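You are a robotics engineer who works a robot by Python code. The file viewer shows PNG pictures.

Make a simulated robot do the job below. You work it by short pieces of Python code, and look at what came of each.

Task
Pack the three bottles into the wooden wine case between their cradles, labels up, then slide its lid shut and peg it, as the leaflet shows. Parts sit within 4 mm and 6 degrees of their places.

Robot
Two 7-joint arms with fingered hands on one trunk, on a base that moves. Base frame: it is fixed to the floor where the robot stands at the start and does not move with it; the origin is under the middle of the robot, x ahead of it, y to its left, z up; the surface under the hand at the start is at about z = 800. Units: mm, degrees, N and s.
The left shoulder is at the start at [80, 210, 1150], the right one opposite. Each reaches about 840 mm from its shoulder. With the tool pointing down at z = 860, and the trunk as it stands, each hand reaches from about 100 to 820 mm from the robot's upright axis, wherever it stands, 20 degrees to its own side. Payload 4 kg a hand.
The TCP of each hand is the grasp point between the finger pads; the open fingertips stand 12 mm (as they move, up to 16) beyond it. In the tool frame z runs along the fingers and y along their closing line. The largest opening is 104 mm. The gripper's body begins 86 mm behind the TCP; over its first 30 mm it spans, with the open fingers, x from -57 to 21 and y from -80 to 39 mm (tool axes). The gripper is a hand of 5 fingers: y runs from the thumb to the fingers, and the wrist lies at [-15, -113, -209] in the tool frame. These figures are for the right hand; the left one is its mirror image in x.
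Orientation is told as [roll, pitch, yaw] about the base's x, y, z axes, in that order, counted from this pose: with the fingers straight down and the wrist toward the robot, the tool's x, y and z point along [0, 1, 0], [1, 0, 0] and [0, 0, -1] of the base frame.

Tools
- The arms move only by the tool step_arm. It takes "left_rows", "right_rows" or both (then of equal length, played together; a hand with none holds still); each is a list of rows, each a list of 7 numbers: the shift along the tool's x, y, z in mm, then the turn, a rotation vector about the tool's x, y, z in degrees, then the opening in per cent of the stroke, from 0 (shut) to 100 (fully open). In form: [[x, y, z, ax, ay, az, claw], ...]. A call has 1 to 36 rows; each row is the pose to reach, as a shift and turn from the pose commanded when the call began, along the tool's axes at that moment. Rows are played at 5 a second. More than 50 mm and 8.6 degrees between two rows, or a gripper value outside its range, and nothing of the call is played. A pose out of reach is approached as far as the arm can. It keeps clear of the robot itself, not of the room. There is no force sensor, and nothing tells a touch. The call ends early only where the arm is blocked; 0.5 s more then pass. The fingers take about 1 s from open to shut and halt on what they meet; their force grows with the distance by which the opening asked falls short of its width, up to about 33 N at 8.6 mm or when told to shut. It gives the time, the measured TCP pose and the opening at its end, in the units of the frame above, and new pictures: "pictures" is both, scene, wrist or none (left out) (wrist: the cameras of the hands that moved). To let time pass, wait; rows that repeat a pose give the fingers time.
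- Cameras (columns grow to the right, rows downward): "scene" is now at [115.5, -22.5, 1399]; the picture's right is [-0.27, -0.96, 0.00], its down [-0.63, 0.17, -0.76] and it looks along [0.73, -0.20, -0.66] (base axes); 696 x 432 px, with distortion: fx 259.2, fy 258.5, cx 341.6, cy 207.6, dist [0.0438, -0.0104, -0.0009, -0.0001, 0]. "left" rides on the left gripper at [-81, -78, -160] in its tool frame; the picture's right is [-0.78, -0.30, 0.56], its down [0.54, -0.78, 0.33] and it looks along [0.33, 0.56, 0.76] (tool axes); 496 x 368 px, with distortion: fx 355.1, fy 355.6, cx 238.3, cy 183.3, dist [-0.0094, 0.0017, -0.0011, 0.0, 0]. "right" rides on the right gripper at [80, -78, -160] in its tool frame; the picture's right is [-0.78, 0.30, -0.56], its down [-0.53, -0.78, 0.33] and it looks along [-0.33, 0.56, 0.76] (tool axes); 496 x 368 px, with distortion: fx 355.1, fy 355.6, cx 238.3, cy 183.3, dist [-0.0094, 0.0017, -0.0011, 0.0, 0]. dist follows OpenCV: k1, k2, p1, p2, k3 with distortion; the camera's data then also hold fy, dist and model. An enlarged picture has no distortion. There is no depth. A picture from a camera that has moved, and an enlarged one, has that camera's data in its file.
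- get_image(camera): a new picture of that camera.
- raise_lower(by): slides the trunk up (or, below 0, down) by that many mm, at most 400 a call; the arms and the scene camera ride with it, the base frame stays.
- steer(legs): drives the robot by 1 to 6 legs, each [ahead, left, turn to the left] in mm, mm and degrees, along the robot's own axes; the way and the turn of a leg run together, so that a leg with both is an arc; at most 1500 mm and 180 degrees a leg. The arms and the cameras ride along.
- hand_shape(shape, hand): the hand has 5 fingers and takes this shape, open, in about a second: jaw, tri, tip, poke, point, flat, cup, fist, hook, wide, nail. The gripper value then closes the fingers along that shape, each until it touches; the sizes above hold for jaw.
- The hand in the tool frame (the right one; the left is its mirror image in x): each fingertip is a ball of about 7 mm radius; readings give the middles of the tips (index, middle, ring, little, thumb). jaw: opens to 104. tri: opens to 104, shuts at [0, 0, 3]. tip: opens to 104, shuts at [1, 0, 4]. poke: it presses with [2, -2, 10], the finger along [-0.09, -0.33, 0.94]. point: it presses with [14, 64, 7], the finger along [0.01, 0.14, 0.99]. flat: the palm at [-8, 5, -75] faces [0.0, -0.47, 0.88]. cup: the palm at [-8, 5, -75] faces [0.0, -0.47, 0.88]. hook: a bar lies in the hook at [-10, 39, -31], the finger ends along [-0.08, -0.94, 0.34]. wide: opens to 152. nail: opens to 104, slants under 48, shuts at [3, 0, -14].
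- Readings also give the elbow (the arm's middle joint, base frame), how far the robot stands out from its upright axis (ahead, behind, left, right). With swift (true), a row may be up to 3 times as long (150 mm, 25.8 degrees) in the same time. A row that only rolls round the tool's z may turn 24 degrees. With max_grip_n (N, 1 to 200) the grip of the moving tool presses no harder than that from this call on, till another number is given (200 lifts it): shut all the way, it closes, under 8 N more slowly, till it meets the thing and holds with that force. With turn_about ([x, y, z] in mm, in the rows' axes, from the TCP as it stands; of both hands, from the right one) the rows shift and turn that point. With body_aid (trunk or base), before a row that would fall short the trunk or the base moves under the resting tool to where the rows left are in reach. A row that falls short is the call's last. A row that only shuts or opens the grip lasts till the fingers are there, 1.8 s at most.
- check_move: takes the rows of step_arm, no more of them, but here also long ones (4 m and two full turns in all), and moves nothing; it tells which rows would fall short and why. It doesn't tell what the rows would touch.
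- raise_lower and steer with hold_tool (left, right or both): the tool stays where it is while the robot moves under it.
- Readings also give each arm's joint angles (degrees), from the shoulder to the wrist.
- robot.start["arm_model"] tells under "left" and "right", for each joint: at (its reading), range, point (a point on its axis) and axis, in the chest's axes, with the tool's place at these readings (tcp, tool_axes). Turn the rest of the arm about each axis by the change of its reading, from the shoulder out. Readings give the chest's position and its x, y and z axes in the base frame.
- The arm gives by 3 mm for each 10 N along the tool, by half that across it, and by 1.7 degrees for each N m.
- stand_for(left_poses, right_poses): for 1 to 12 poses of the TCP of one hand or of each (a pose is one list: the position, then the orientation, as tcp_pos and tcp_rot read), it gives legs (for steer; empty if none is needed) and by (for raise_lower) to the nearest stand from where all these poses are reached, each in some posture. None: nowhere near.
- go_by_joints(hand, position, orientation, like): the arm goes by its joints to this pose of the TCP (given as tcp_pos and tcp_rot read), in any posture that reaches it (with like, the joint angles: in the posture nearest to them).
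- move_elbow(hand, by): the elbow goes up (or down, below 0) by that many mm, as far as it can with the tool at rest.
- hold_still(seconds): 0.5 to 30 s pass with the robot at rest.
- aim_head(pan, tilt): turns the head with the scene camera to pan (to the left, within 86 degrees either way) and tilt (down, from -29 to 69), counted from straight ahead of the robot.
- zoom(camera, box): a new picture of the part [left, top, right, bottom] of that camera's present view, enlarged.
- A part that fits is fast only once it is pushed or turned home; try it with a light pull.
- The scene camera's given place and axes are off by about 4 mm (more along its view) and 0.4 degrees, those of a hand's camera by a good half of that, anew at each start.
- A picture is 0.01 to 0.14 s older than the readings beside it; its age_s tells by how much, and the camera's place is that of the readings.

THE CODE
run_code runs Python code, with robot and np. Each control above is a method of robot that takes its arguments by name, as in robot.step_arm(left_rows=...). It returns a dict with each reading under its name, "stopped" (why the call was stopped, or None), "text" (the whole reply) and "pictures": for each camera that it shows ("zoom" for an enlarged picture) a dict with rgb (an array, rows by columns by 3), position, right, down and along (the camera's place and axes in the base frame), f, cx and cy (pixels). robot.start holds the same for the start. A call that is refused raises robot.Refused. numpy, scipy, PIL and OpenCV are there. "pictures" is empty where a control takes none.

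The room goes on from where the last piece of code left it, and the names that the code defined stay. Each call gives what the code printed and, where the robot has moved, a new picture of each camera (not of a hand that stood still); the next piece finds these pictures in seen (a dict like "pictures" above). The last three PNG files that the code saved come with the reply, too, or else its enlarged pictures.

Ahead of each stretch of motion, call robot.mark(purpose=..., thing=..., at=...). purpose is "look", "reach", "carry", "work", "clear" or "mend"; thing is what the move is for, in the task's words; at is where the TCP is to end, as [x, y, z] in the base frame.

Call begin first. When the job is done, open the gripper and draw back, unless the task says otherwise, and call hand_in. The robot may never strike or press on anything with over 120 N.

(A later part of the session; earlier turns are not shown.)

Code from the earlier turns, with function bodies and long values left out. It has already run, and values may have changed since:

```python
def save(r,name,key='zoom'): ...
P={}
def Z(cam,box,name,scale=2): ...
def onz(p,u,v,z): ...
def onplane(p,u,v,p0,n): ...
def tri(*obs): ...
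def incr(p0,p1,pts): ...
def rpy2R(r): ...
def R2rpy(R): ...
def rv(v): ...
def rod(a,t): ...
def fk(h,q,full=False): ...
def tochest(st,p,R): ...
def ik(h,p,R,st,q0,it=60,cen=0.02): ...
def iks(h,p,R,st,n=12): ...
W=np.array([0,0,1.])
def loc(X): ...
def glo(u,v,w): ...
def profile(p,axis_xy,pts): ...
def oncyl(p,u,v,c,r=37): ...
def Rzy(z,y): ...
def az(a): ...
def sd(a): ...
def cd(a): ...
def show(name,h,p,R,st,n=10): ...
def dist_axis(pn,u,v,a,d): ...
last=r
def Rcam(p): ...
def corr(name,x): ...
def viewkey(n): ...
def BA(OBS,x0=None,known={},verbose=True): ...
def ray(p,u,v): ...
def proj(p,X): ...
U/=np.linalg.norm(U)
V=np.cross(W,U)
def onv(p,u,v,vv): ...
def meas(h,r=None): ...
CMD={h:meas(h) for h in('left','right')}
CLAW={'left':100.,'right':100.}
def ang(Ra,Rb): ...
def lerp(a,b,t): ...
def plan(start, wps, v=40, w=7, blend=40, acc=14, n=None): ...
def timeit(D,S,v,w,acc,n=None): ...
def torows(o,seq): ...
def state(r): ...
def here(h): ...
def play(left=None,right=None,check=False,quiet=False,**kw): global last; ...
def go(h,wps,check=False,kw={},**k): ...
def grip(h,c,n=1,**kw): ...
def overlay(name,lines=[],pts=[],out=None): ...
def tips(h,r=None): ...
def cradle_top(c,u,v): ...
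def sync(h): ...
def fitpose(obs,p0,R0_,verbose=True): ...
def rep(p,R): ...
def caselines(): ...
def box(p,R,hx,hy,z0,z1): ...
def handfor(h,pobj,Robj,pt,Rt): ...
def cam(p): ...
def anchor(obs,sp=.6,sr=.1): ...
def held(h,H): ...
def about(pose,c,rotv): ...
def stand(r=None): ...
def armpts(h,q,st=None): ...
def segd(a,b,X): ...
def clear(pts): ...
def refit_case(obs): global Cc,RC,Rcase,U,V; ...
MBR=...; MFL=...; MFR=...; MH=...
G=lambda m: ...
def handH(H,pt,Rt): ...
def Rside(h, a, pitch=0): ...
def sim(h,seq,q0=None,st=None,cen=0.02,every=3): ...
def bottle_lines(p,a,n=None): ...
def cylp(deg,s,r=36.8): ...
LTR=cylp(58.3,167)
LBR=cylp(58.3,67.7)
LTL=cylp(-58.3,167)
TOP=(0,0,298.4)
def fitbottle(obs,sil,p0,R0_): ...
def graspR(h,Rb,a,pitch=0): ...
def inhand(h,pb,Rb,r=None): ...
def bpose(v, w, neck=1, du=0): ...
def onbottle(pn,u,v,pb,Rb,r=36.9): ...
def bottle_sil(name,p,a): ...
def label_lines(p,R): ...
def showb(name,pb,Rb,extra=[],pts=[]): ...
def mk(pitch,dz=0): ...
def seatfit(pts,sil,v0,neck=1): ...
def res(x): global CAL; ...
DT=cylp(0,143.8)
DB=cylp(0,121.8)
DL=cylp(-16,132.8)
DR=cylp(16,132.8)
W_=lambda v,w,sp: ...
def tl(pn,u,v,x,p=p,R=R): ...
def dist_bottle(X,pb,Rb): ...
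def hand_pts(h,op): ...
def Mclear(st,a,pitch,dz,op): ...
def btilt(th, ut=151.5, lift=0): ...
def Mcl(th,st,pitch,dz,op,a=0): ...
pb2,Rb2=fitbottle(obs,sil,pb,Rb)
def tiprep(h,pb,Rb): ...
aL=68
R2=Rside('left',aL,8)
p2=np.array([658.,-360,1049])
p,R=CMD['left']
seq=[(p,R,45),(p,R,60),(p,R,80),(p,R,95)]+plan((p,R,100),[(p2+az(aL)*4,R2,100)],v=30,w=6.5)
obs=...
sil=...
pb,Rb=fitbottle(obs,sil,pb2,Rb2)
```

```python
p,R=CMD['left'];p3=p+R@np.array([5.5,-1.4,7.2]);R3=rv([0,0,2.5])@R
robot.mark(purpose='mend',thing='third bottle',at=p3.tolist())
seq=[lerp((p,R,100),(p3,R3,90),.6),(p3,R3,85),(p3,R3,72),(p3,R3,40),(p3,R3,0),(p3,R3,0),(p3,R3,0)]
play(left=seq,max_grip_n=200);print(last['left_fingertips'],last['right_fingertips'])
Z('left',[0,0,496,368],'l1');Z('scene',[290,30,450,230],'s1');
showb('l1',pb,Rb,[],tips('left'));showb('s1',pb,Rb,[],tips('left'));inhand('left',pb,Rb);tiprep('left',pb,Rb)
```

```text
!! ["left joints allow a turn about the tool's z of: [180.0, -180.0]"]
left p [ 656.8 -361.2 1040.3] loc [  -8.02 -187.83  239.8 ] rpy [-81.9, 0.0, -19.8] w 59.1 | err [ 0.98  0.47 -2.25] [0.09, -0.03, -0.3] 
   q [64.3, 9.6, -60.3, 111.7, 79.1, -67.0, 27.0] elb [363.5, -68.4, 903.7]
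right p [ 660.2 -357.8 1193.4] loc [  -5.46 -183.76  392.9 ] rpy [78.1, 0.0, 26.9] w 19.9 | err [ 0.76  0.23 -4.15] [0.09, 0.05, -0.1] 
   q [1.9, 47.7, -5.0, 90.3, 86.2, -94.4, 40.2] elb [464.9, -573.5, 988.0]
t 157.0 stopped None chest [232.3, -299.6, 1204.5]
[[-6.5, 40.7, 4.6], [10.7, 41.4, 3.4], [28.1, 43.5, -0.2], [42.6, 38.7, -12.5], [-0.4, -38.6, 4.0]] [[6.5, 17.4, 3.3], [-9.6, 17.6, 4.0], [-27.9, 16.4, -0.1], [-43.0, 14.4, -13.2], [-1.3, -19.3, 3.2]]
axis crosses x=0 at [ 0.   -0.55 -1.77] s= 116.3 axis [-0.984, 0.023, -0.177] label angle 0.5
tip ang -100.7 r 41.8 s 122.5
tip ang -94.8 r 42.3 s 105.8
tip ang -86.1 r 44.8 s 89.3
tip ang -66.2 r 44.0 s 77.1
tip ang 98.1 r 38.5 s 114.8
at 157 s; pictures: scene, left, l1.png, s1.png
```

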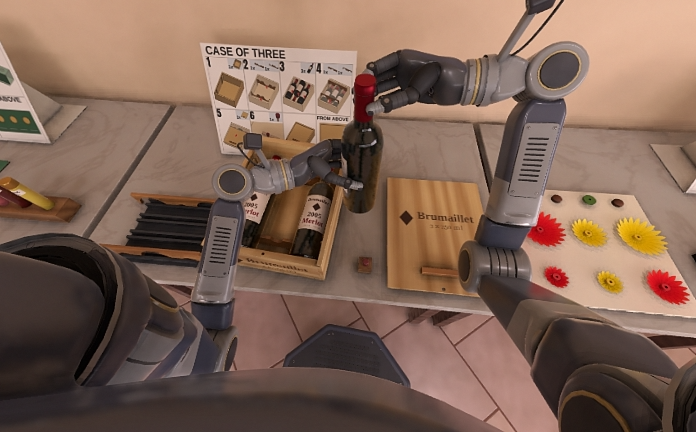

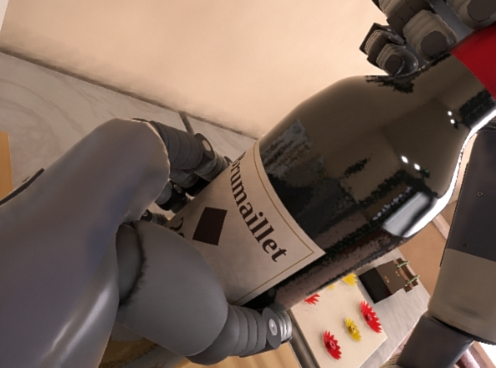

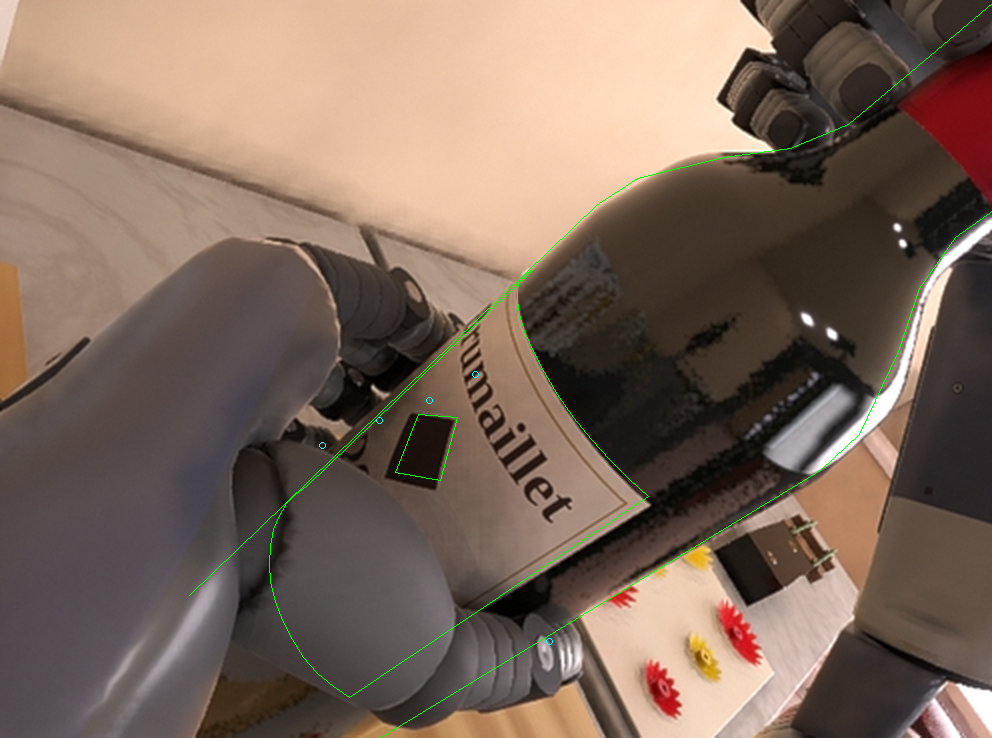

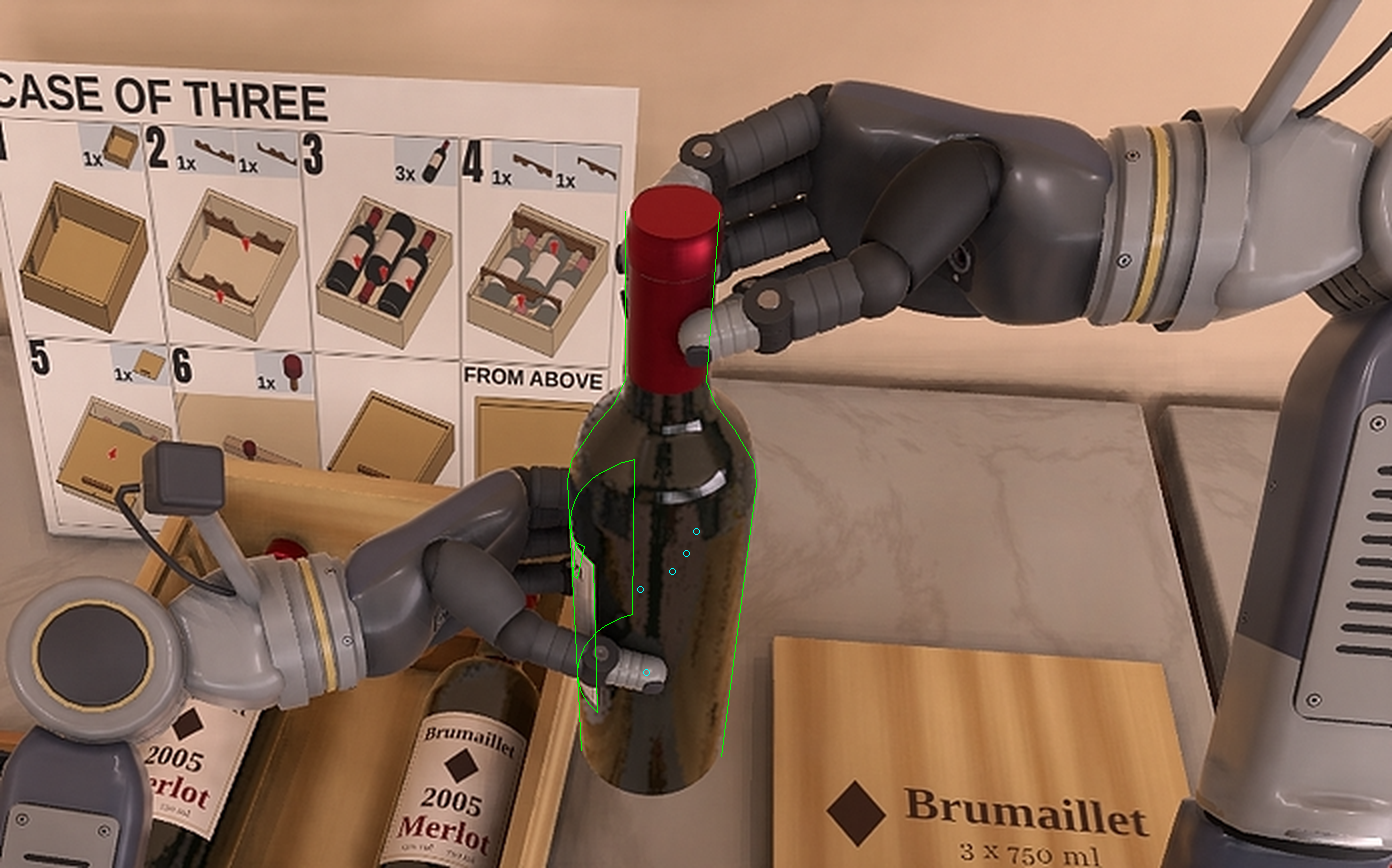

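```python
p,R=CMD['right'];pe=p+az(297)*60
robot.mark(purpose='clear',thing='third bottle',at=pe.tolist())
play(right=[(p,R,25),(p,R,45),(p,R,62)]+plan((p,R,62),[(pe,R,75)],v=30),quiet=True)
r=robot.hand_shape(shape='tri',hand='right');last=r;CLAW['right']=100;print(r['text'])
Z('left',[0,0,496,368],'l1');Z('scene',[290,30,450,230],'s1');Z('right',[100,100,360,360],'r1')
Hb=(meas('left')[1].T@(pb-meas('left')[0]),meas('left')[1].T@Rb)
for n in['s1','l1','r1']: showb(n,pb,Rb)
```

```text
!! ["right joints allow a turn about the tool's z of: [100.0, -90.0]"]
time: 161.0
left_tcp_pos: [656.6, -361.7, 1039.3]
left_tcp_rot: [-82.0, 0.2, -19.6]
left_width: 52.2
left_shape: jaw
left_fingertips: [[-4.4, 36.7, 4.0], [12.4, 40.2, 4.5], [29.3, 42.1, -0.2], [42.9, 36.7, -11.8], [-0.4, -37.5, 3.5]]
left_joint angles: [64.5, 9.0, -60.4, 111.6, 78.9, -67.1, 26.7]
left_elbow: [359.9, -68.7, 907.2]
right_tcp_pos: [688.7, -412.6, 1195.0]
right_tcp_rot: [78.0, 0.0, 26.8]
right_width: 96.6
right_shape: tri
right_fingertips: [[9.0, 56.8, 2.6], [-8.7, 59.0, 3.6], [-25.2, -6.8, -52.3], [-36.9, -8.3, -56.3], [-0.5, -59.2, 2.8]]
right_joint angles: [6.5, 53.0, -2.7, 80.0, 88.8, -99.5, 34.7]
right_elbow: [475.8, -594.8, 1006.7]
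trunk travel left (down, up): [-579.0, 261.0]
robot x, y, heading: [228.9, -295.6, -12.5]
stands out: [567.0, 270.0, 307.0, 289.0]
chest position: [232.4, -299.8, 1204.5]
chest axes: [[0.977, -0.213, -0.0035], [0.213, 0.977, -0.0001], [0.0034, -0.0006, 1.0]]
head pan, tilt: [10.0, 57.9]
at 163 s; pictures: scene, right, left, s1.png, l1.png, r1.png
```

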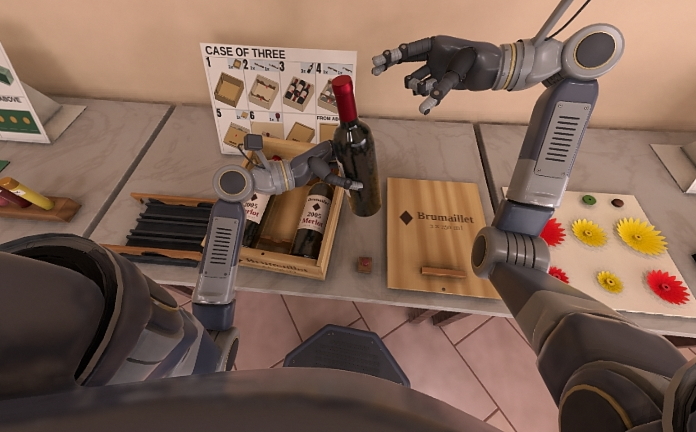

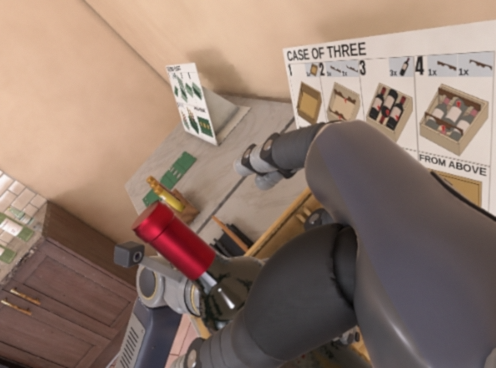

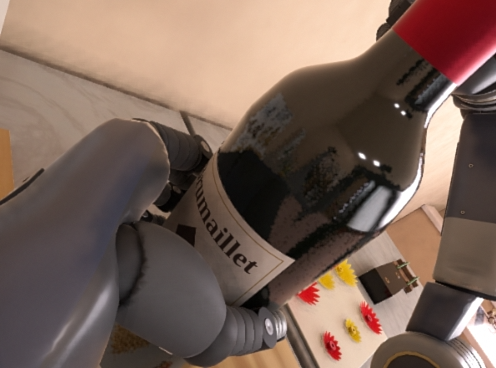

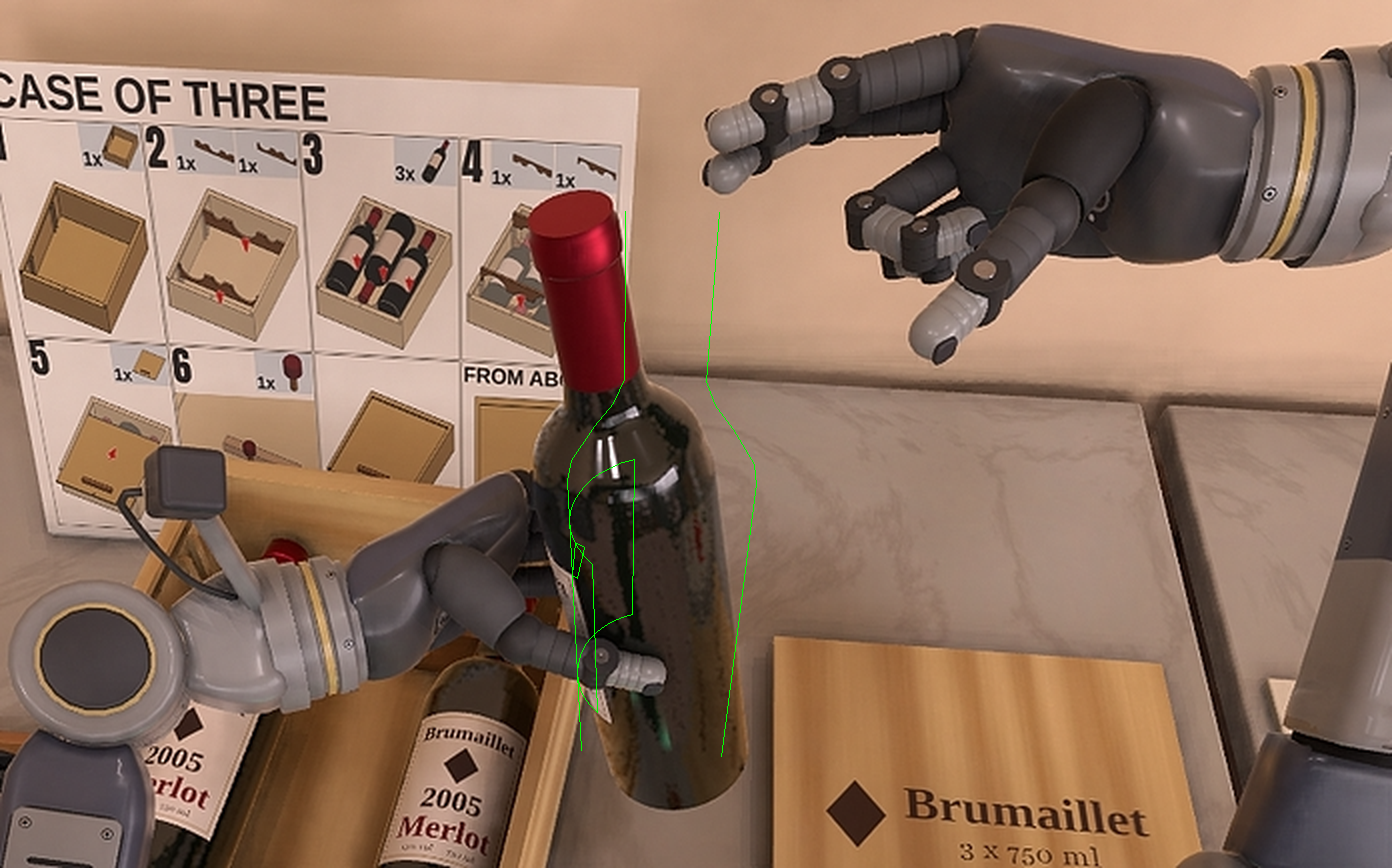

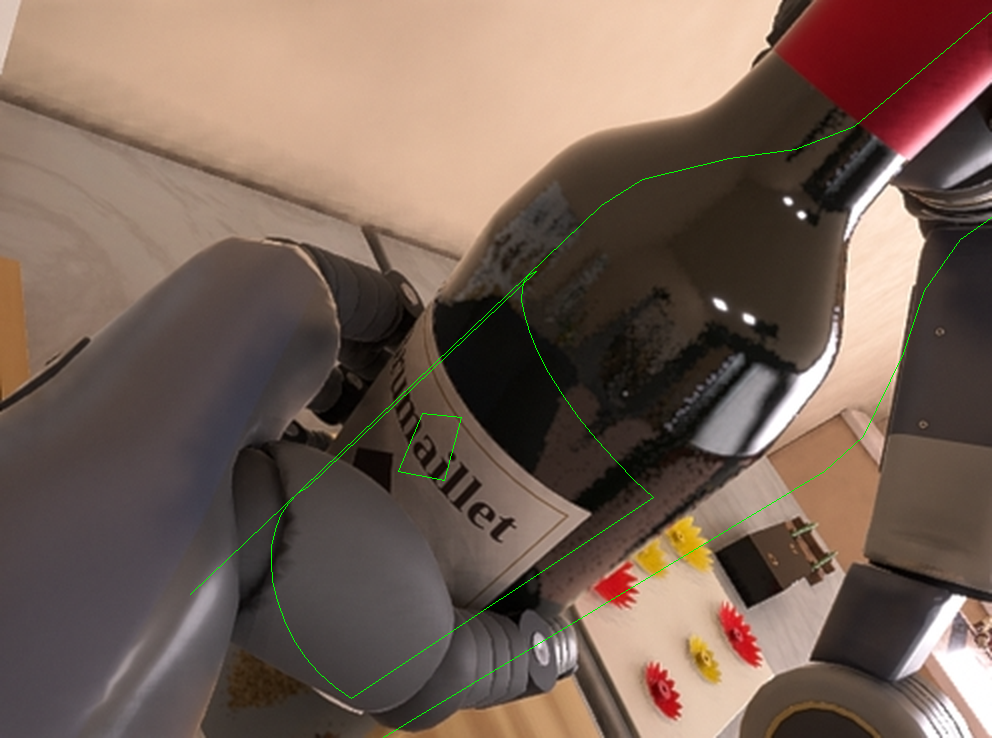

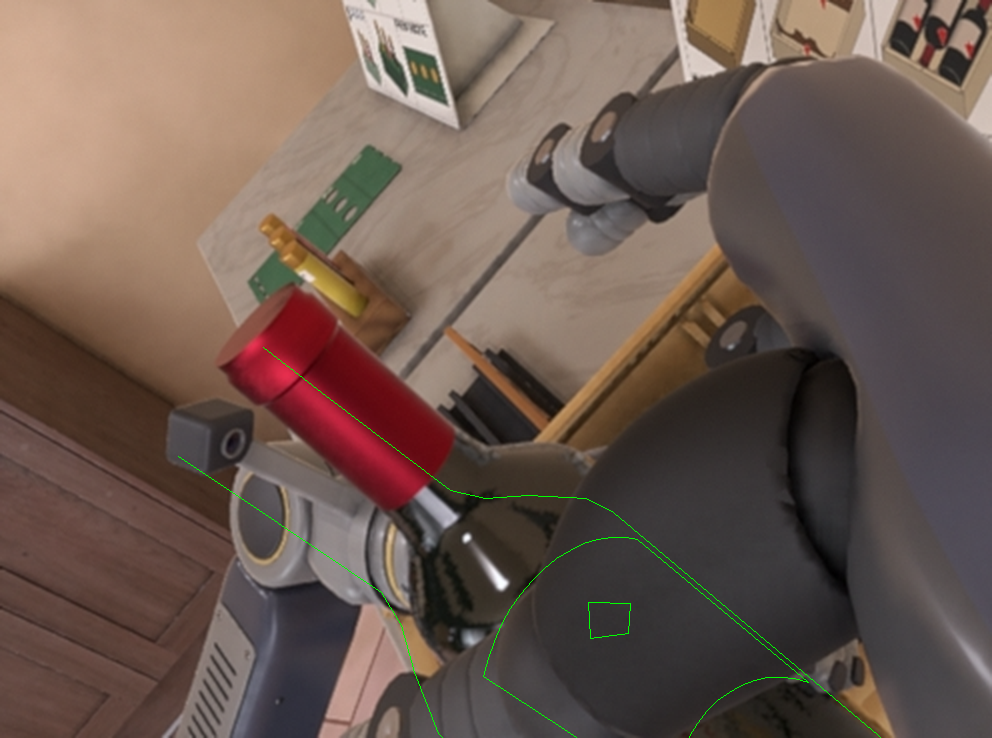

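```python
g0=about((pb,Rb),meas('left')[0],meas('left')[1][:,1]*-11)
obs=[(TOP,'s1',571,214),(TOP,'r1',258,326),(LTR,'l1',591,513),(DT,'l1',394,452),(DR,'l1',391,493)]
sil=[(36.8,'s1',608,770),(36.8,'s1',746,745),(36.8,'s1',730,590),(36.8,'s1',540,510),(14.4,'s1',541,280),(14.4,'s1',561,378),(14.4,'s1',624,265),(14.4,'s1',640,365),
(36.8,'l1',345,423),(36.8,'l1',420,320),(36.8,'l1',600,580),(36.8,'l1',700,498),
(14.4,'r1',270,408),(14.4,'r1',385,508),(14.4,'r1',345,330),(14.4,'r1',453,428)]
pb,Rb=fitbottle(obs,sil,*g0);print(pb,Rb)
Hb=inhand('left',pb,Rb);tiprep('left',pb,Rb)
a=P['l1']['rgb'].astype(float);Z('left',[0,0,496,368],'l2');print(np.abs(a-P['l2']['rgb']).mean())
showb('l2',pb,Rb,[],tips('left'))
```

```text
res [-1, -2, 7, 4, -2, -3, 2, -2, 3, 25, 0, 0, 2, -5, -1, 2, 0, 0, 0, 0, 2, -1, -2, -3, -2, 0]
[ 648.84 -376.42  920.11] [[ 0.19 -0.98  0.1 ]
 [ 0.96  0.21  0.18]
 [-0.2   0.07  0.98]]
axis crosses x=0 at [ 0.    2.43 -8.65] s= 123.1 axis [-0.941, 0.036, -0.338] label angle 8.8
tip ang -119.7 r 36.8 s 124.1
tip ang -110.4 r 39.2 s 108.3
tip ang -95.6 r 40.8 s 94.1
tip ang -72.2 r 39.7 s 85.0
tip ang 97.9 r 41.4 s 117.9
10.040420928402833
at 165 s; pictures: l2.png
```

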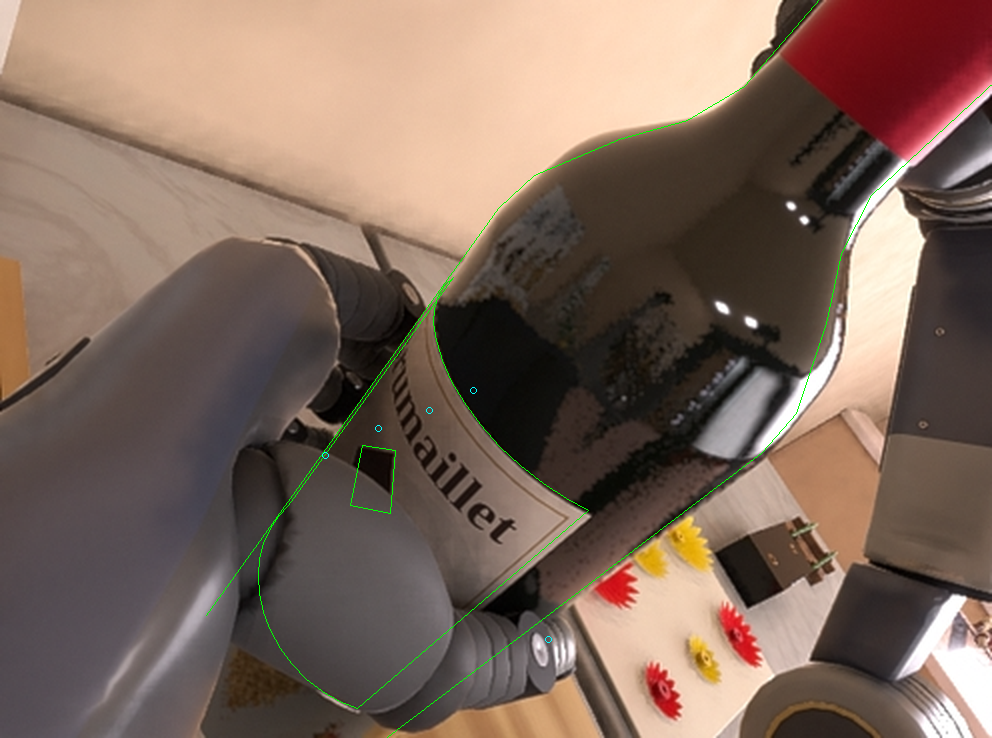

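```python
TH=28
pt,Rt=btilt(TH,150);Rt0=Rt
def roll(Rt,a): return Rt@rv([0,0,a])
for a in(-4,0,4):
    pF,RF=handH(Hb,pt,roll(Rt,a));print(a,loc(pF),R2rpy(RF),'y.W',round(RF[2,1],3))
pF,RF=handH(Hb,pt,Rt)
top=(pF+W*125-U*5,RF,0);low=(pF+W*45-U*3,RF,0)
m=lerp(here('left'),top,.5);m=(m[0]+W*25,m[1],0)
sl=plan(here('left'),[m,top,low+(20,)],v=35,w=6.5,acc=10)
print(len(sl))
def lowest(s):
    b,Rb_=s[0]+s[1]@Hb[0],s[1]@Hb[1];L=np.array([loc(b+Rb_@cylp(a,0)) for a in range(0,360,15)]);return L[L[:,2].argmin()],L[:,0].max(),loc(b+Rb_[:,2]*298)
for s in sl[::2]: print(*[np.round(x) for x in lowest(s)])
sim('left',sl)
Rn=Rt@Rside('right',0,-5);pn=pt+277*Rt[:,2];print(loc(pn),R2rpy(Rn),Rn[:,2]@U)
preR=(pn+W*45-Rn[:,2]*65-V*15,Rn,55)
sr=plan(here('right'),[preR],n=len(sl));print(len(sr));sim('right',sr)
```

```text
-4 [23.27  4.01 93.31] [  -9.14    9.87 -110.57] y.W -0.171
0 [23.15  3.48 93.08] [  -8.72    6.37 -108.64] y.W -0.111
4 [23.05  2.93 92.88] [  -8.43    2.85 -106.73] y.W -0.05
23
[  -2. -166.  116.] 26.0 [   4. -146.  415.]
[  -7. -142.  120.] 36.0 [  -4. -145.  420.]
[ -20. -145.  124.] 53.0 [ -19. -141.  425.]
[   1. -127.  127.] 70.0 [ -37. -135.  425.]
[  23. -102.  132.] 87.0 [ -56. -124.  421.]
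[ 41. -72. 134.] 104.0 [ -75. -109.  409.]
[ 62. -54. 133.] 118.0 [-94. -90. 387.]
[ 80. -30. 133.] 130.0 [-111.  -65.  362.]
[ 97. -18. 134.] 139.0 [-125.  -35.  336.]
[109.  -2. 123.] 145.0 [-134.   -4.  299.]
[112.   0.  81.] 146.0 [-134.   -0.  254.]
[112.   0.  56.] 147.0 [-133.    0.  228.]
0 [ 62.  11. -58. 111.  80. -68.  26.] e0 elb [370. -65. 908.] clr 110
3 [ 57.  25. -53. 103.  92. -73.  16.] e0 elb [426. -18. 929.] clr 106
6 [ 52.  41. -52.  93. 103. -82.   2.] e0 elb [487.  22. 971.] clr 101
9 [ 50.  56. -54.  84. 110. -90. -13.] e0 elb [ 534.   49. 1026.] clr 135
12 [ 49.  67. -61.  77. 114. -95. -30.] e0 elb [ 562.   66. 1081.] clr 187
15 [ 49.  77. -70.  74. 115. -97. -47.] e0 elb [ 576.   76. 1131.] clr 238
18 [ 50.  83. -78.  76. 113. -96. -62.] e0 elb [ 577.   85. 1164.] clr 271
21 [ 50.  78. -84.  76. 108. -90. -67.] e0 elb [ 572.   84. 1141.] clr 243
22 [ 50.  77. -84.  75. 108. -90. -68.] e0 elb [ 571.   84. 1137.] clr 238
[-111.81    0.    173.58] [33.   0.  77.1] -0.544639035015027
23
0 [ 10.  53. -10.  79.  93. -96.  34.] e0 elb [ 474. -613. 1011.] clr 355
3 [ 16.  56. -25.  78. 101. -90.  29.] e0 elb [ 470. -644. 1023.] clr 388
6 [ 16.  60. -34.  76. 105. -87.  20.] e0 elb [ 481. -650. 1041.] clr 388
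9 [ 12.  64. -41.  73. 107. -86.  12.] e0 elb [ 498. -642. 1061.] clr 369
12 [  6.  68. -47.  70. 107. -86.   5.] e0 elb [ 517. -623. 1080.] clr 347
15 [ -0.  72. -51.  66. 106. -85.  -2.] e0 elb [ 535. -596. 1100.] clr 327
18 [ -8.  76. -54.  61. 104. -85.  -8.] e0 elb [ 549. -561. 1119.] clr 312
21 [-12.  77. -56.  58. 103. -86. -11.] e0 elb [ 554. -540. 1129.] clr 305
22 [-13.  78. -57.  57. 102. -86. -11.] e0 elb [ 554. -537. 1131.] clr 304
at 165 s; pictures: none, as the robot has not moved
```

```python
Rn=Rt@Rside('right',0,5)
sr=plan(here('right'),[(glo(-55,-225,325),Rn,55)],n=len(sl),v=25,w=4.2,acc=6);print(len(sr))
RP=np.array([(x,y,z) for x in(-45,10) for y,z in((60,3),(60,-40),(35,-80),(-60,3),(-50,-50))],float)
dm=min(dist_bottle(RP@r_[1].T+r_[0],s[0]+s[1]@Hb[0],s[1]@Hb[1]).min() for s,r_ in zip(sl,sr));print(dm)
if dm>30:
    robot.mark(purpose='carry',thing='third bottle',at=low[0].tolist())
    play(left=sl,right=sr);print(last['left_fingertips'])
    pb1,Rb1=held('left',Hb)
    Z('left',[0,0,496,368],'l1');Z('scene',[200,110,380,290],'s1');Z('right',[0,0,496,368],'r1')
    for n in['s1','l1','r1']: showb(n,pb1,Rb1,caselines())
```

```text
23
58.057755870741595
!! ["left joints allow a turn about the tool's z of: [110.0, -230.0]", "right joints allow a turn about the tool's z of: [120.0, -60.0]"]
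left p [ 728.6 -180.4  938.2] loc [ 21.59   4.44 137.7 ] rpy [-9.0, 6.4, -108.8] w 52.2 | err [ 1.62  0.62 -0.38] [0.12, 0.25, -0.13] 
   q [48.8, 69.8, -73.2, 76.2, 97.9, -97.7, -65.8] elb [564.2, 69.1, 1093.7]
right p [ 605.5 -386.1 1124.1] loc [ -52.46 -223.56  323.6 ] rpy [23.0, 0.0, 77.1] w 56.6 | err [ 2.8   0.84 -1.4 ] [0.0, 0.0, 0.0] 
   q [19.0, 77.1, -49.0, 83.9, 107.1, -102.3, -11.7] elb [502.1, -684.0, 1125.0]
t 170.5 stopped None chest [235.1, -298.4, 1203.3]
[[-7.4, 37.0, 3.9], [10.1, 40.3, 3.7], [27.7, 42.5, 0.5], [42.1, 37.2, -12.2], [0.4, -36.7, 2.9]]
at 171 s; pictures: scene, right, left, s1.png, l1.png, r1.png
```

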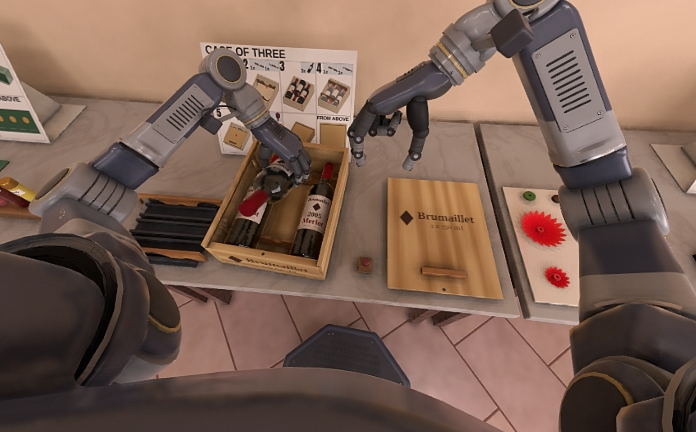

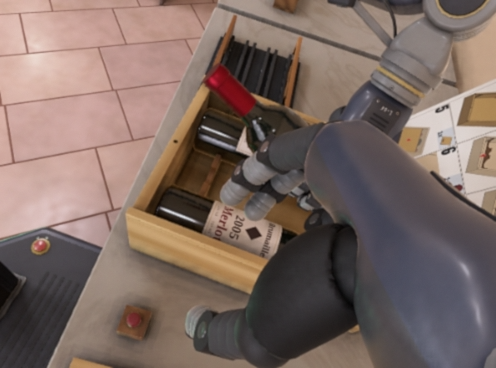

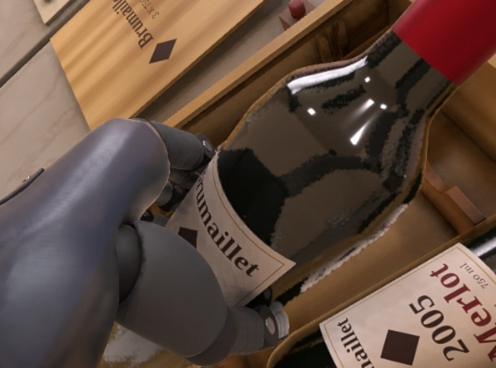

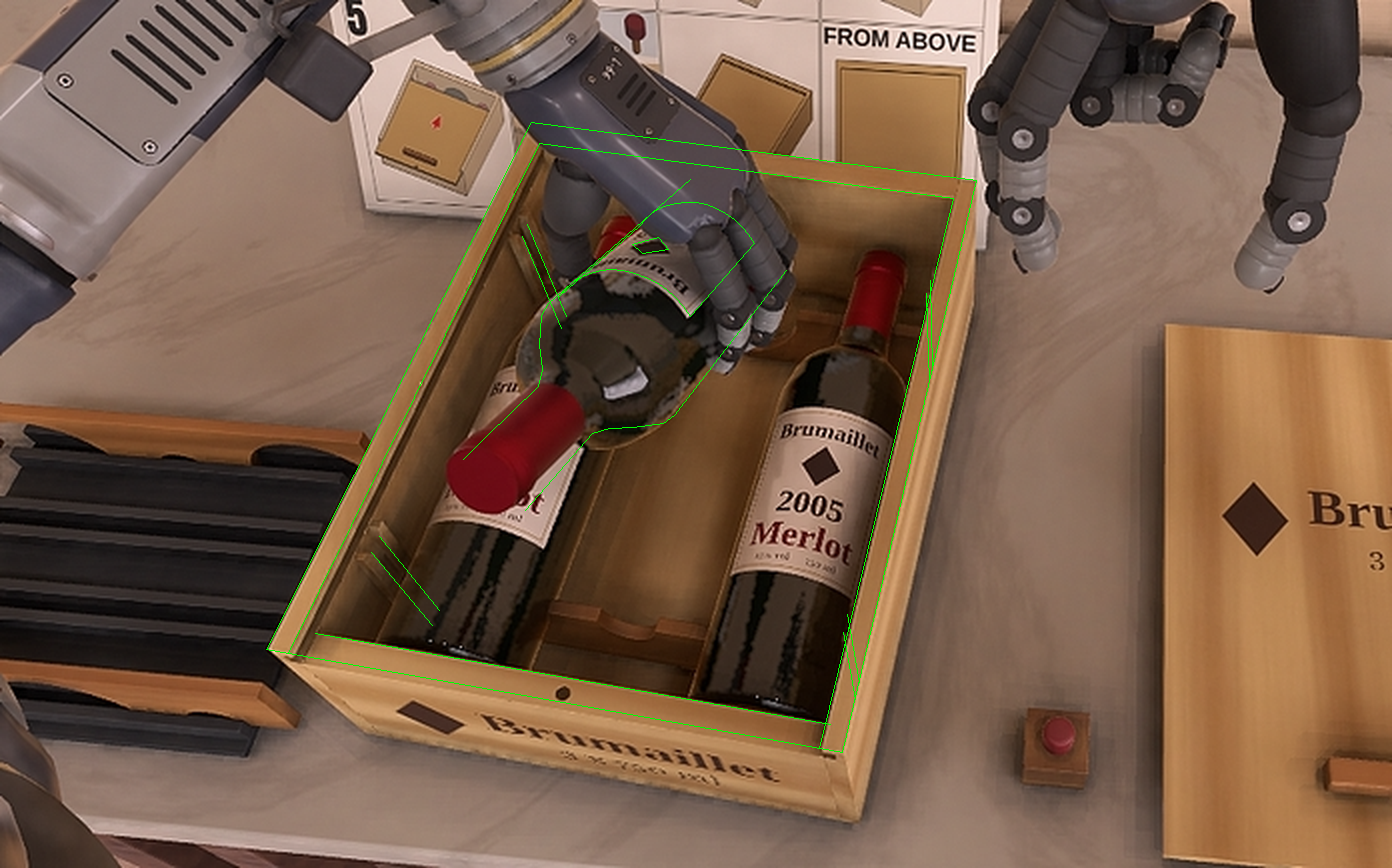

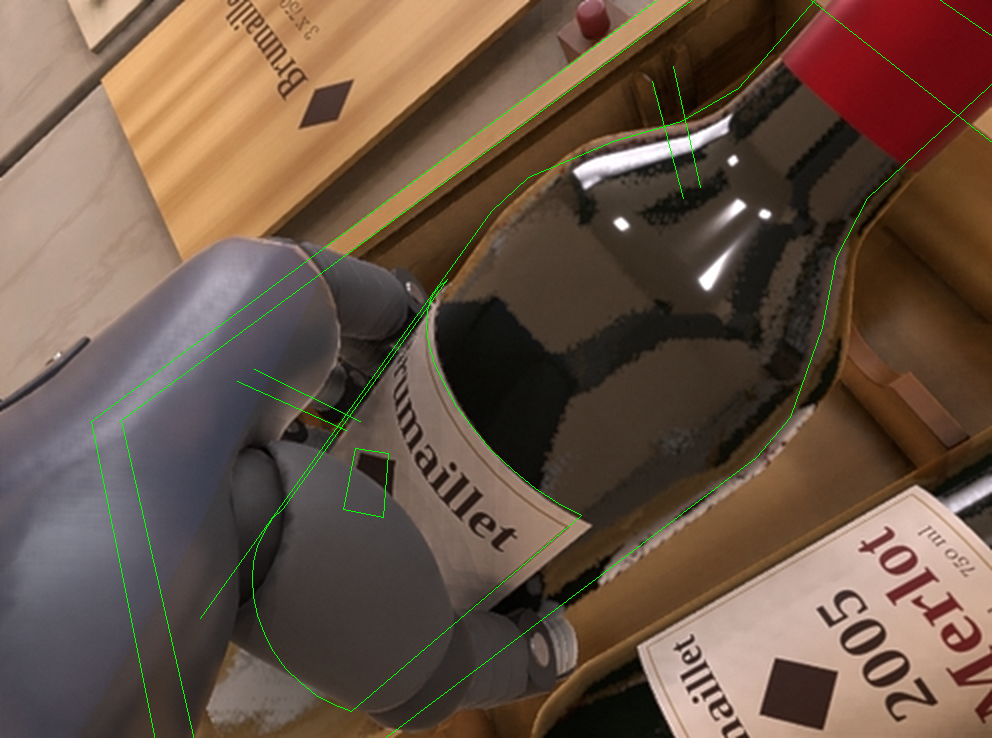

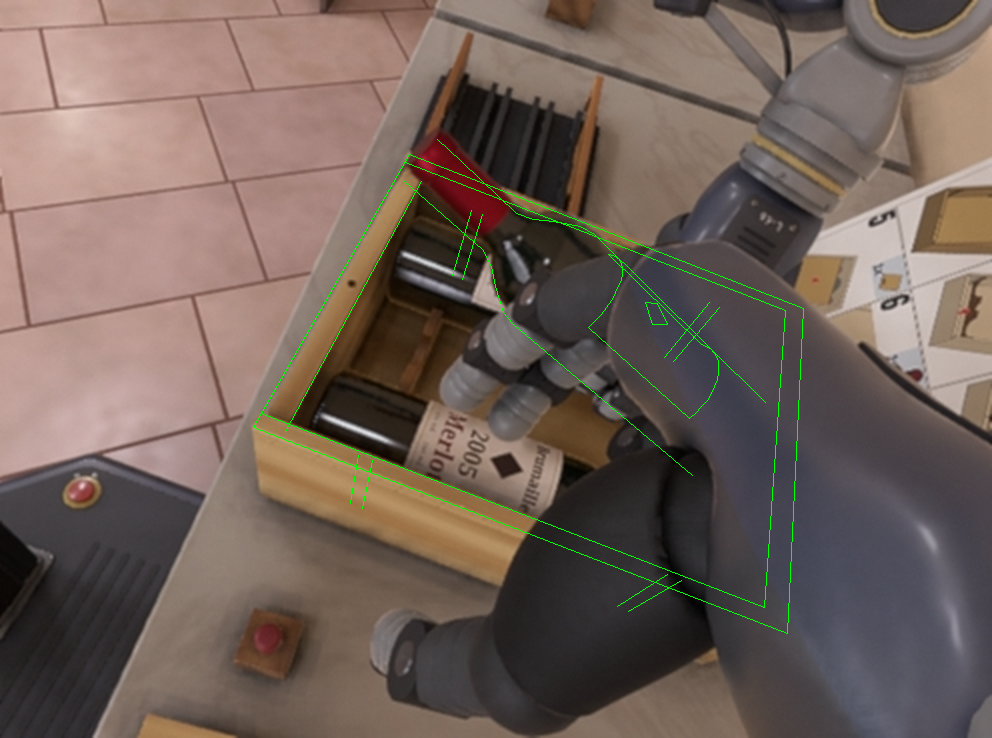

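```python
Z('scene',[250,125,330,225],'s2');Z('right',[110,50,290,230],'r2');Z('left',[0,0,496,368],'l1');
```

```text
at 171 s; pictures: s2.png, r2.png, l1.png
```

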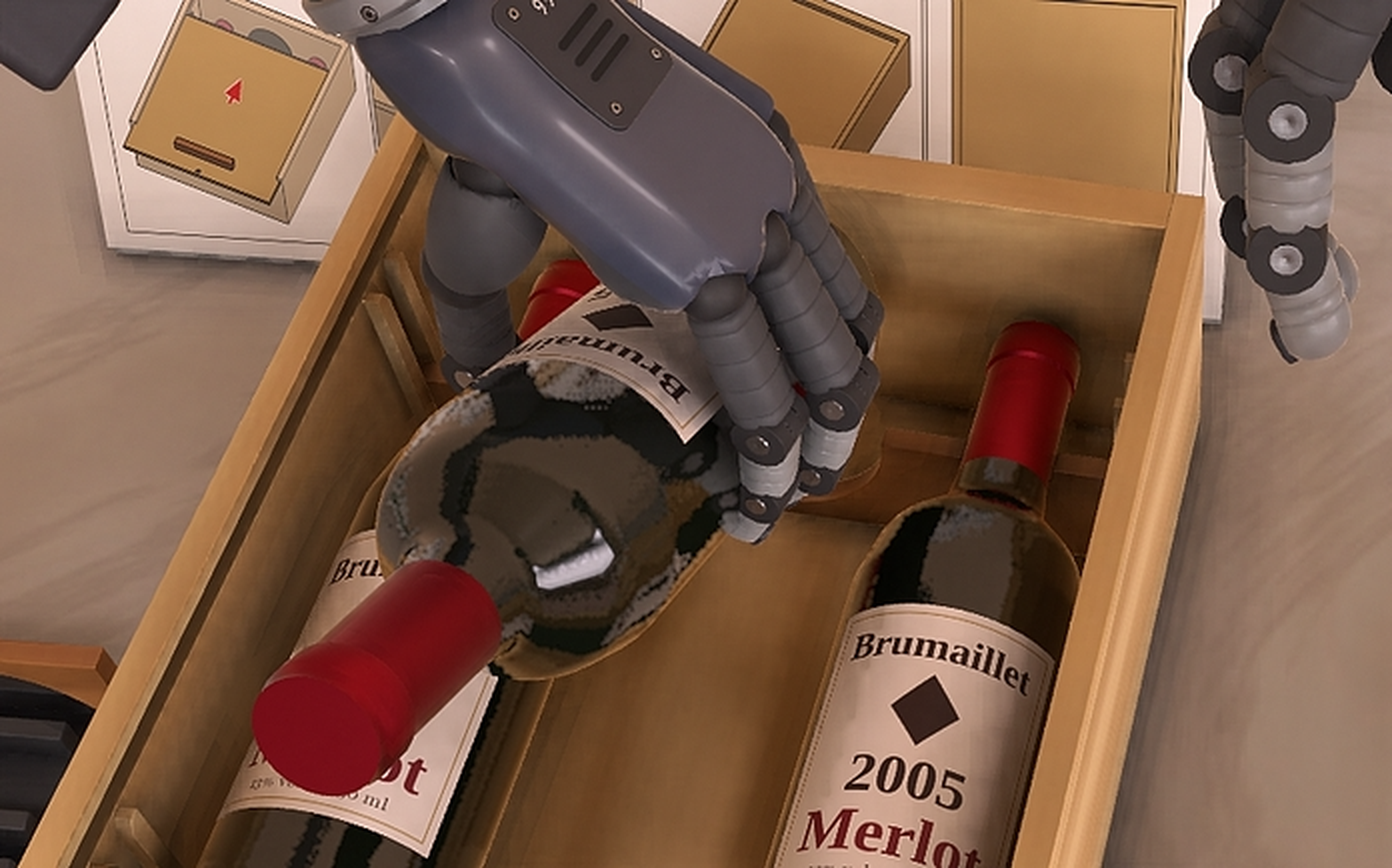

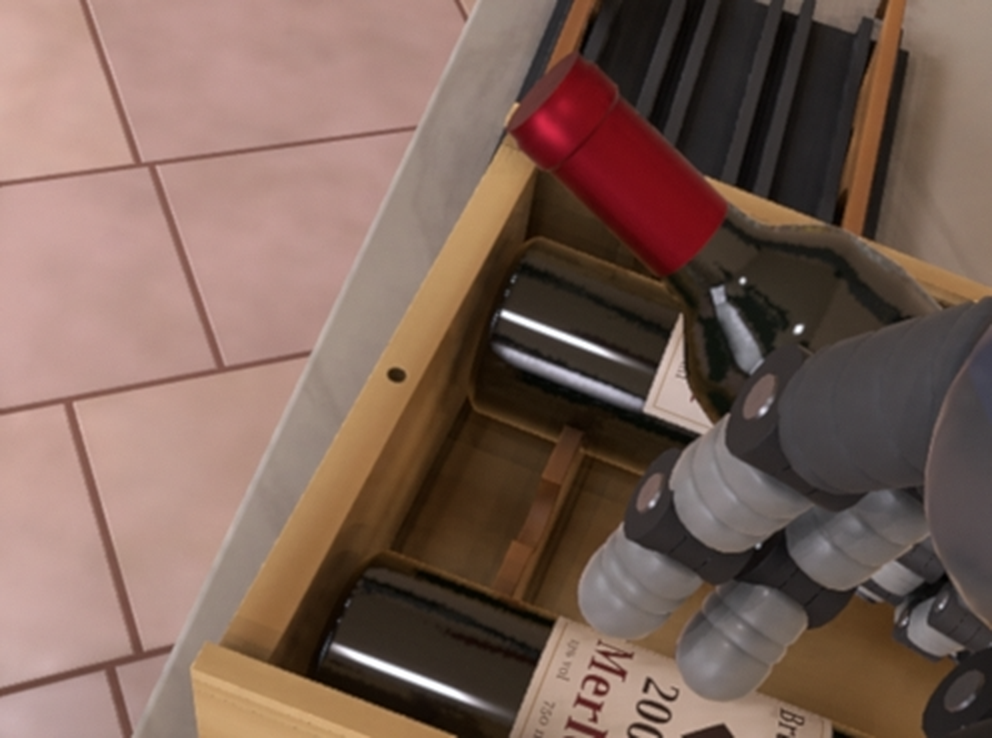

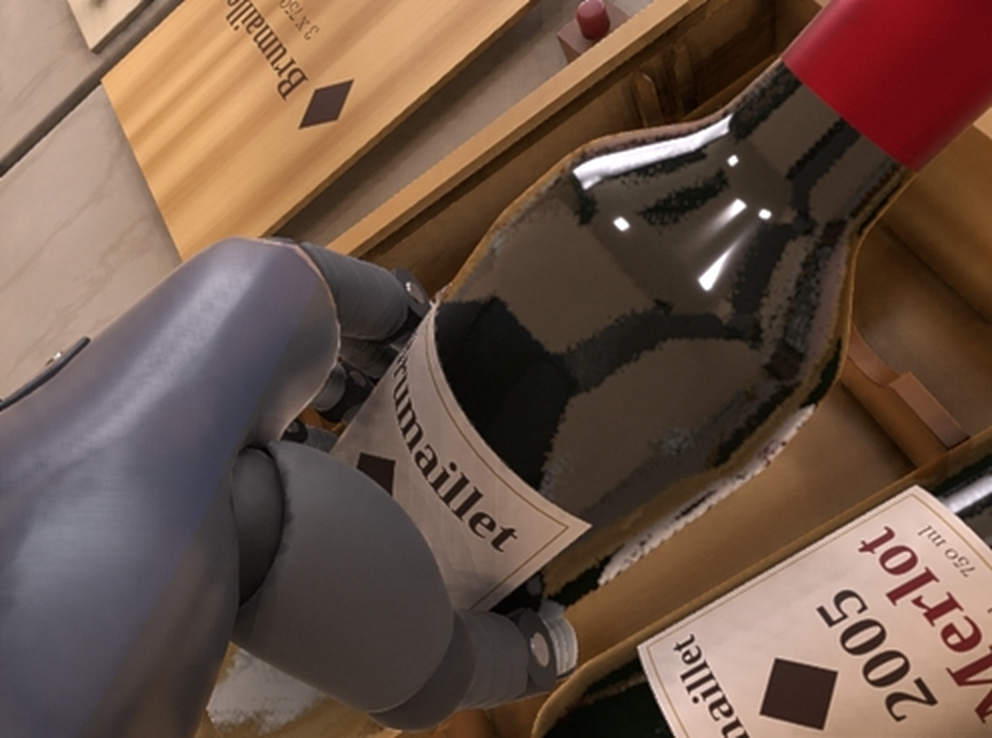

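```python
print(loc(MH),loc(MFR),loc(MBR),loc(MFL))
print(proj('r2',MH),proj('r2',MFR),proj('s1',MH),proj('s2',MBR),proj('s1',MFR),proj('s1',MFL))
obs=[(TOP,'s2',317,733),(TOP,'r2',544,92),(LTR,'l1',593,526),(DT,'l1',395,461),(DL,'l1',362,452),(LTL,'s2',684,443),(DT,'s2',602,333),(DL,'s2',652,323),(DR,'s2',583,317)]
sil=[(36.8,'s2',690,575),(36.8,'s2',715,541),(36.8,'s2',540,329),(36.8,'s2',590,292),(14.4,'s2',330,631),(14.4,'s2',395,572),(14.4,'s2',422,728),(14.4,'s2',490,658),
(36.8,'l1',345,433),(36.8,'l1',420,324),(36.8,'l1',640,562),(36.8,'l1',740,486),(14.4,'l1',800,38),(14.4,'l1',960,133),
(14.4,'r2',560,180),(14.4,'r2',658,272),(14.4,'r2',628,103),(14.4,'r2',722,195)]
pb,Rb=fitbottle(obs,sil,pb1,Rb1)
def brep(pb,Rb):
    a=Rb[:,2];print('base',loc(pb),'top',loc(pb+298.4*a),'tilt',round(np.degrees(np.arcsin(a[2])),1),'roll',round(np.degrees(np.arcsin(Rb[:,0]@V)),1))
brep(pb,Rb);Hb=inhand('left',pb,Rb);tiprep('left',pb,Rb)
showb('s2',pb,Rb,[[pb+Rb@cylp(a,0) for a in range(0,361,10)]]+caselines(),tips('left'))
```

```text
[-887.39  -18.74 -703.2 ] [-865.29 -150.12 -690.3 ] [-533.09  -74.01 -690.3 ] [-924.69  109.16 -690.3 ]
[-533.03  685.74] [-647.8   837.58] [ 539.49 2092.45] [ 791.59 2527.65] [ 727.35 2108.78] [ 337.21 2132.72]
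res [-1, -1, 2, 10, -5, -1, 0, 0, 1, -2, -1, 0, -3, -3, 0, 5, -4, 0, 0, -2, 0, -1, -3, -2, 2, 1, 0, 2, 3, 1, -1, 0, -6, -6, 3, 4]
base [127.68   0.01  82.79] top [-130.76    5.24  231.87] tilt 30.0 roll -0.2
axis crosses x=0 at [ 0.    1.54 -6.15] s= 121.6 axis [-0.932, 0.015, -0.363] label angle 8.9
tip ang -117.1 r 37.4 s 125.4
tip ang -106.3 r 39.3 s 109.3
tip ang -92.9 r 41.6 s 94.1
tip ang -68.3 r 41.8 s 85.2
tip ang 94.0 r 39.1 s 117.4
at 171 s; pictures: s2.png
```

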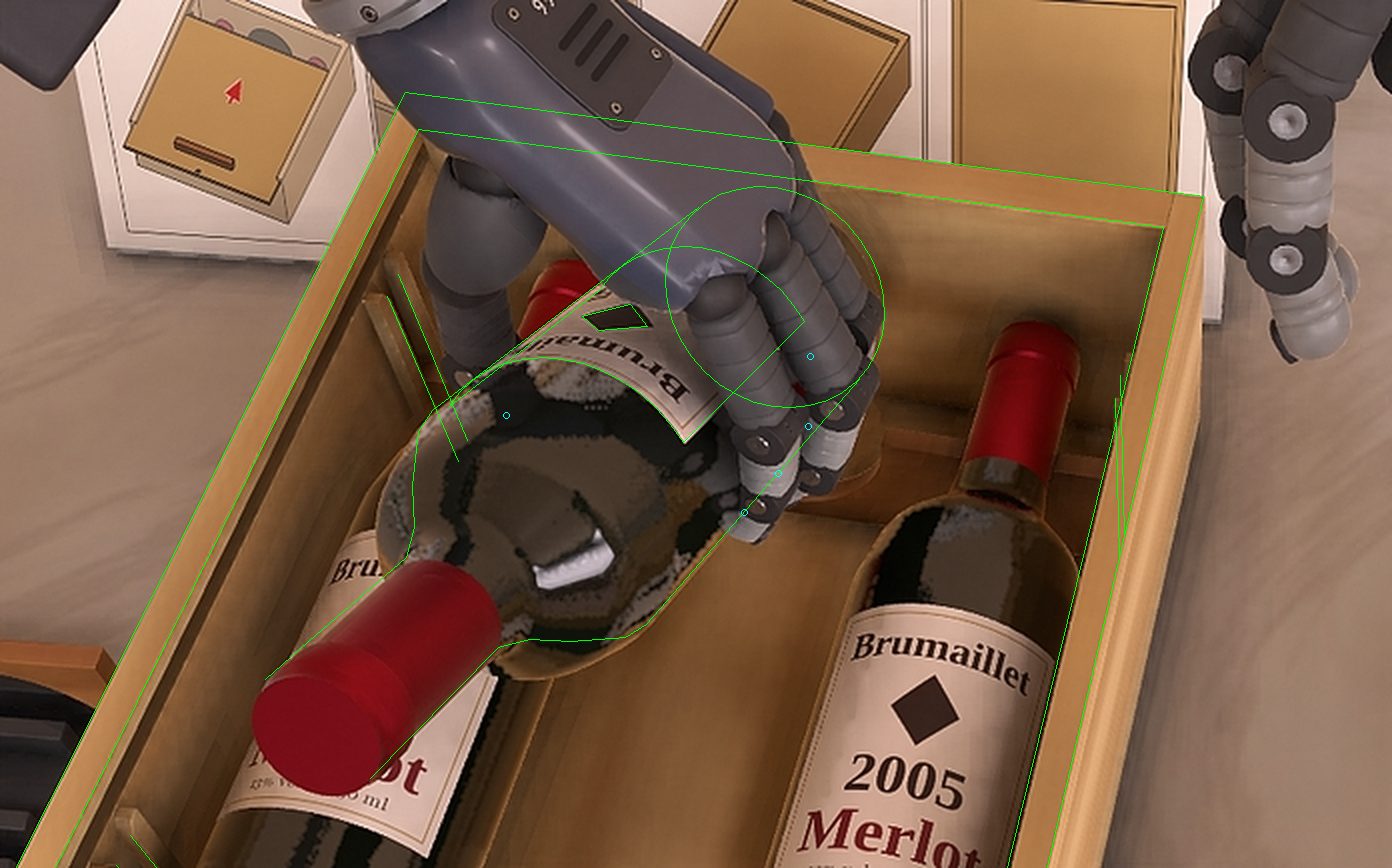

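```python
for TH in(27,29):
    pt,Rt=btilt(TH,151);pF,RF=handH(Hb,pt,Rt);print(TH,loc(pt),loc(pF),R2rpy(RF))
    for op,up in((0,0),(4,0),(7,0),(7,6),(7,14),(7,25),(10,0)):
        o=[];m=[]
        for X,r in hand_pts('left',op):
            X=X@RF.T+pF-RF[:,2]*up
            o.append(round(min((dist_bottle(X,*bpose(v,52))-r).min() for v in(80,-80))));m.append(round((dist_bottle(X,pt,Rt)-r).min()))
        print('  op',op,'up',up,'outer',o,'M',m)
```

```text
27 [134.34   0.    42.92] [25.49  2.32 92.26] [  -6.04    6.97 -107.48]
  op 0 up 0 outer [11, 9, 10, 19, 13] M [-5, -6, -6, 0, -3]
  op 4 up 0 outer [8, 6, 6, 16, 11] M [-2, -2, -2, 3, 1]
  op 7 up 0 outer [5, 3, 4, 14, 9] M [1, 1, 1, 6, 4]
  op 7 up 6 outer [9, 7, 8, 18, 15] M [1, 1, 2, 8, 4]
  op 7 up 14 outer [14, 12, 13, 24, 22] M [0, 1, 4, 13, 4]
  op 7 up 25 outer [22, 20, 22, 33, 32] M [2, 4, 9, 19, 6]
  op 10 up 0 outer [3, 1, 1, 12, 8] M [4, 4, 4, 9, 7]
29 [133.21   0.    43.12] [26.15  2.32 96.24] [  -8.05    6.81 -107.72]
  op 0 up 0 outer [14, 11, 12, 21, 16] M [-5, -6, -6, 0, -3]
  op 4 up 0 outer [10, 8, 8, 18, 14] M [-2, -2, -2, 3, 1]
  op 7 up 0 outer [8, 6, 6, 16, 12] M [1, 1, 1, 6, 4]
  op 7 up 6 outer [12, 9, 10, 21, 18] M [1, 1, 2, 8, 4]
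  op 7 up 14 outer [17, 15, 16, 27, 25] M [0, 1, 4, 13, 4]
  op 7 up 25 outer [26, 23, 24, 36, 35] M [2, 4, 9, 19, 6]
  op 10 up 0 outer [6, 3, 4, 14, 11] M [4, 4, 4, 9, 7]
at 171 s; pictures: none, as the robot has not moved
```

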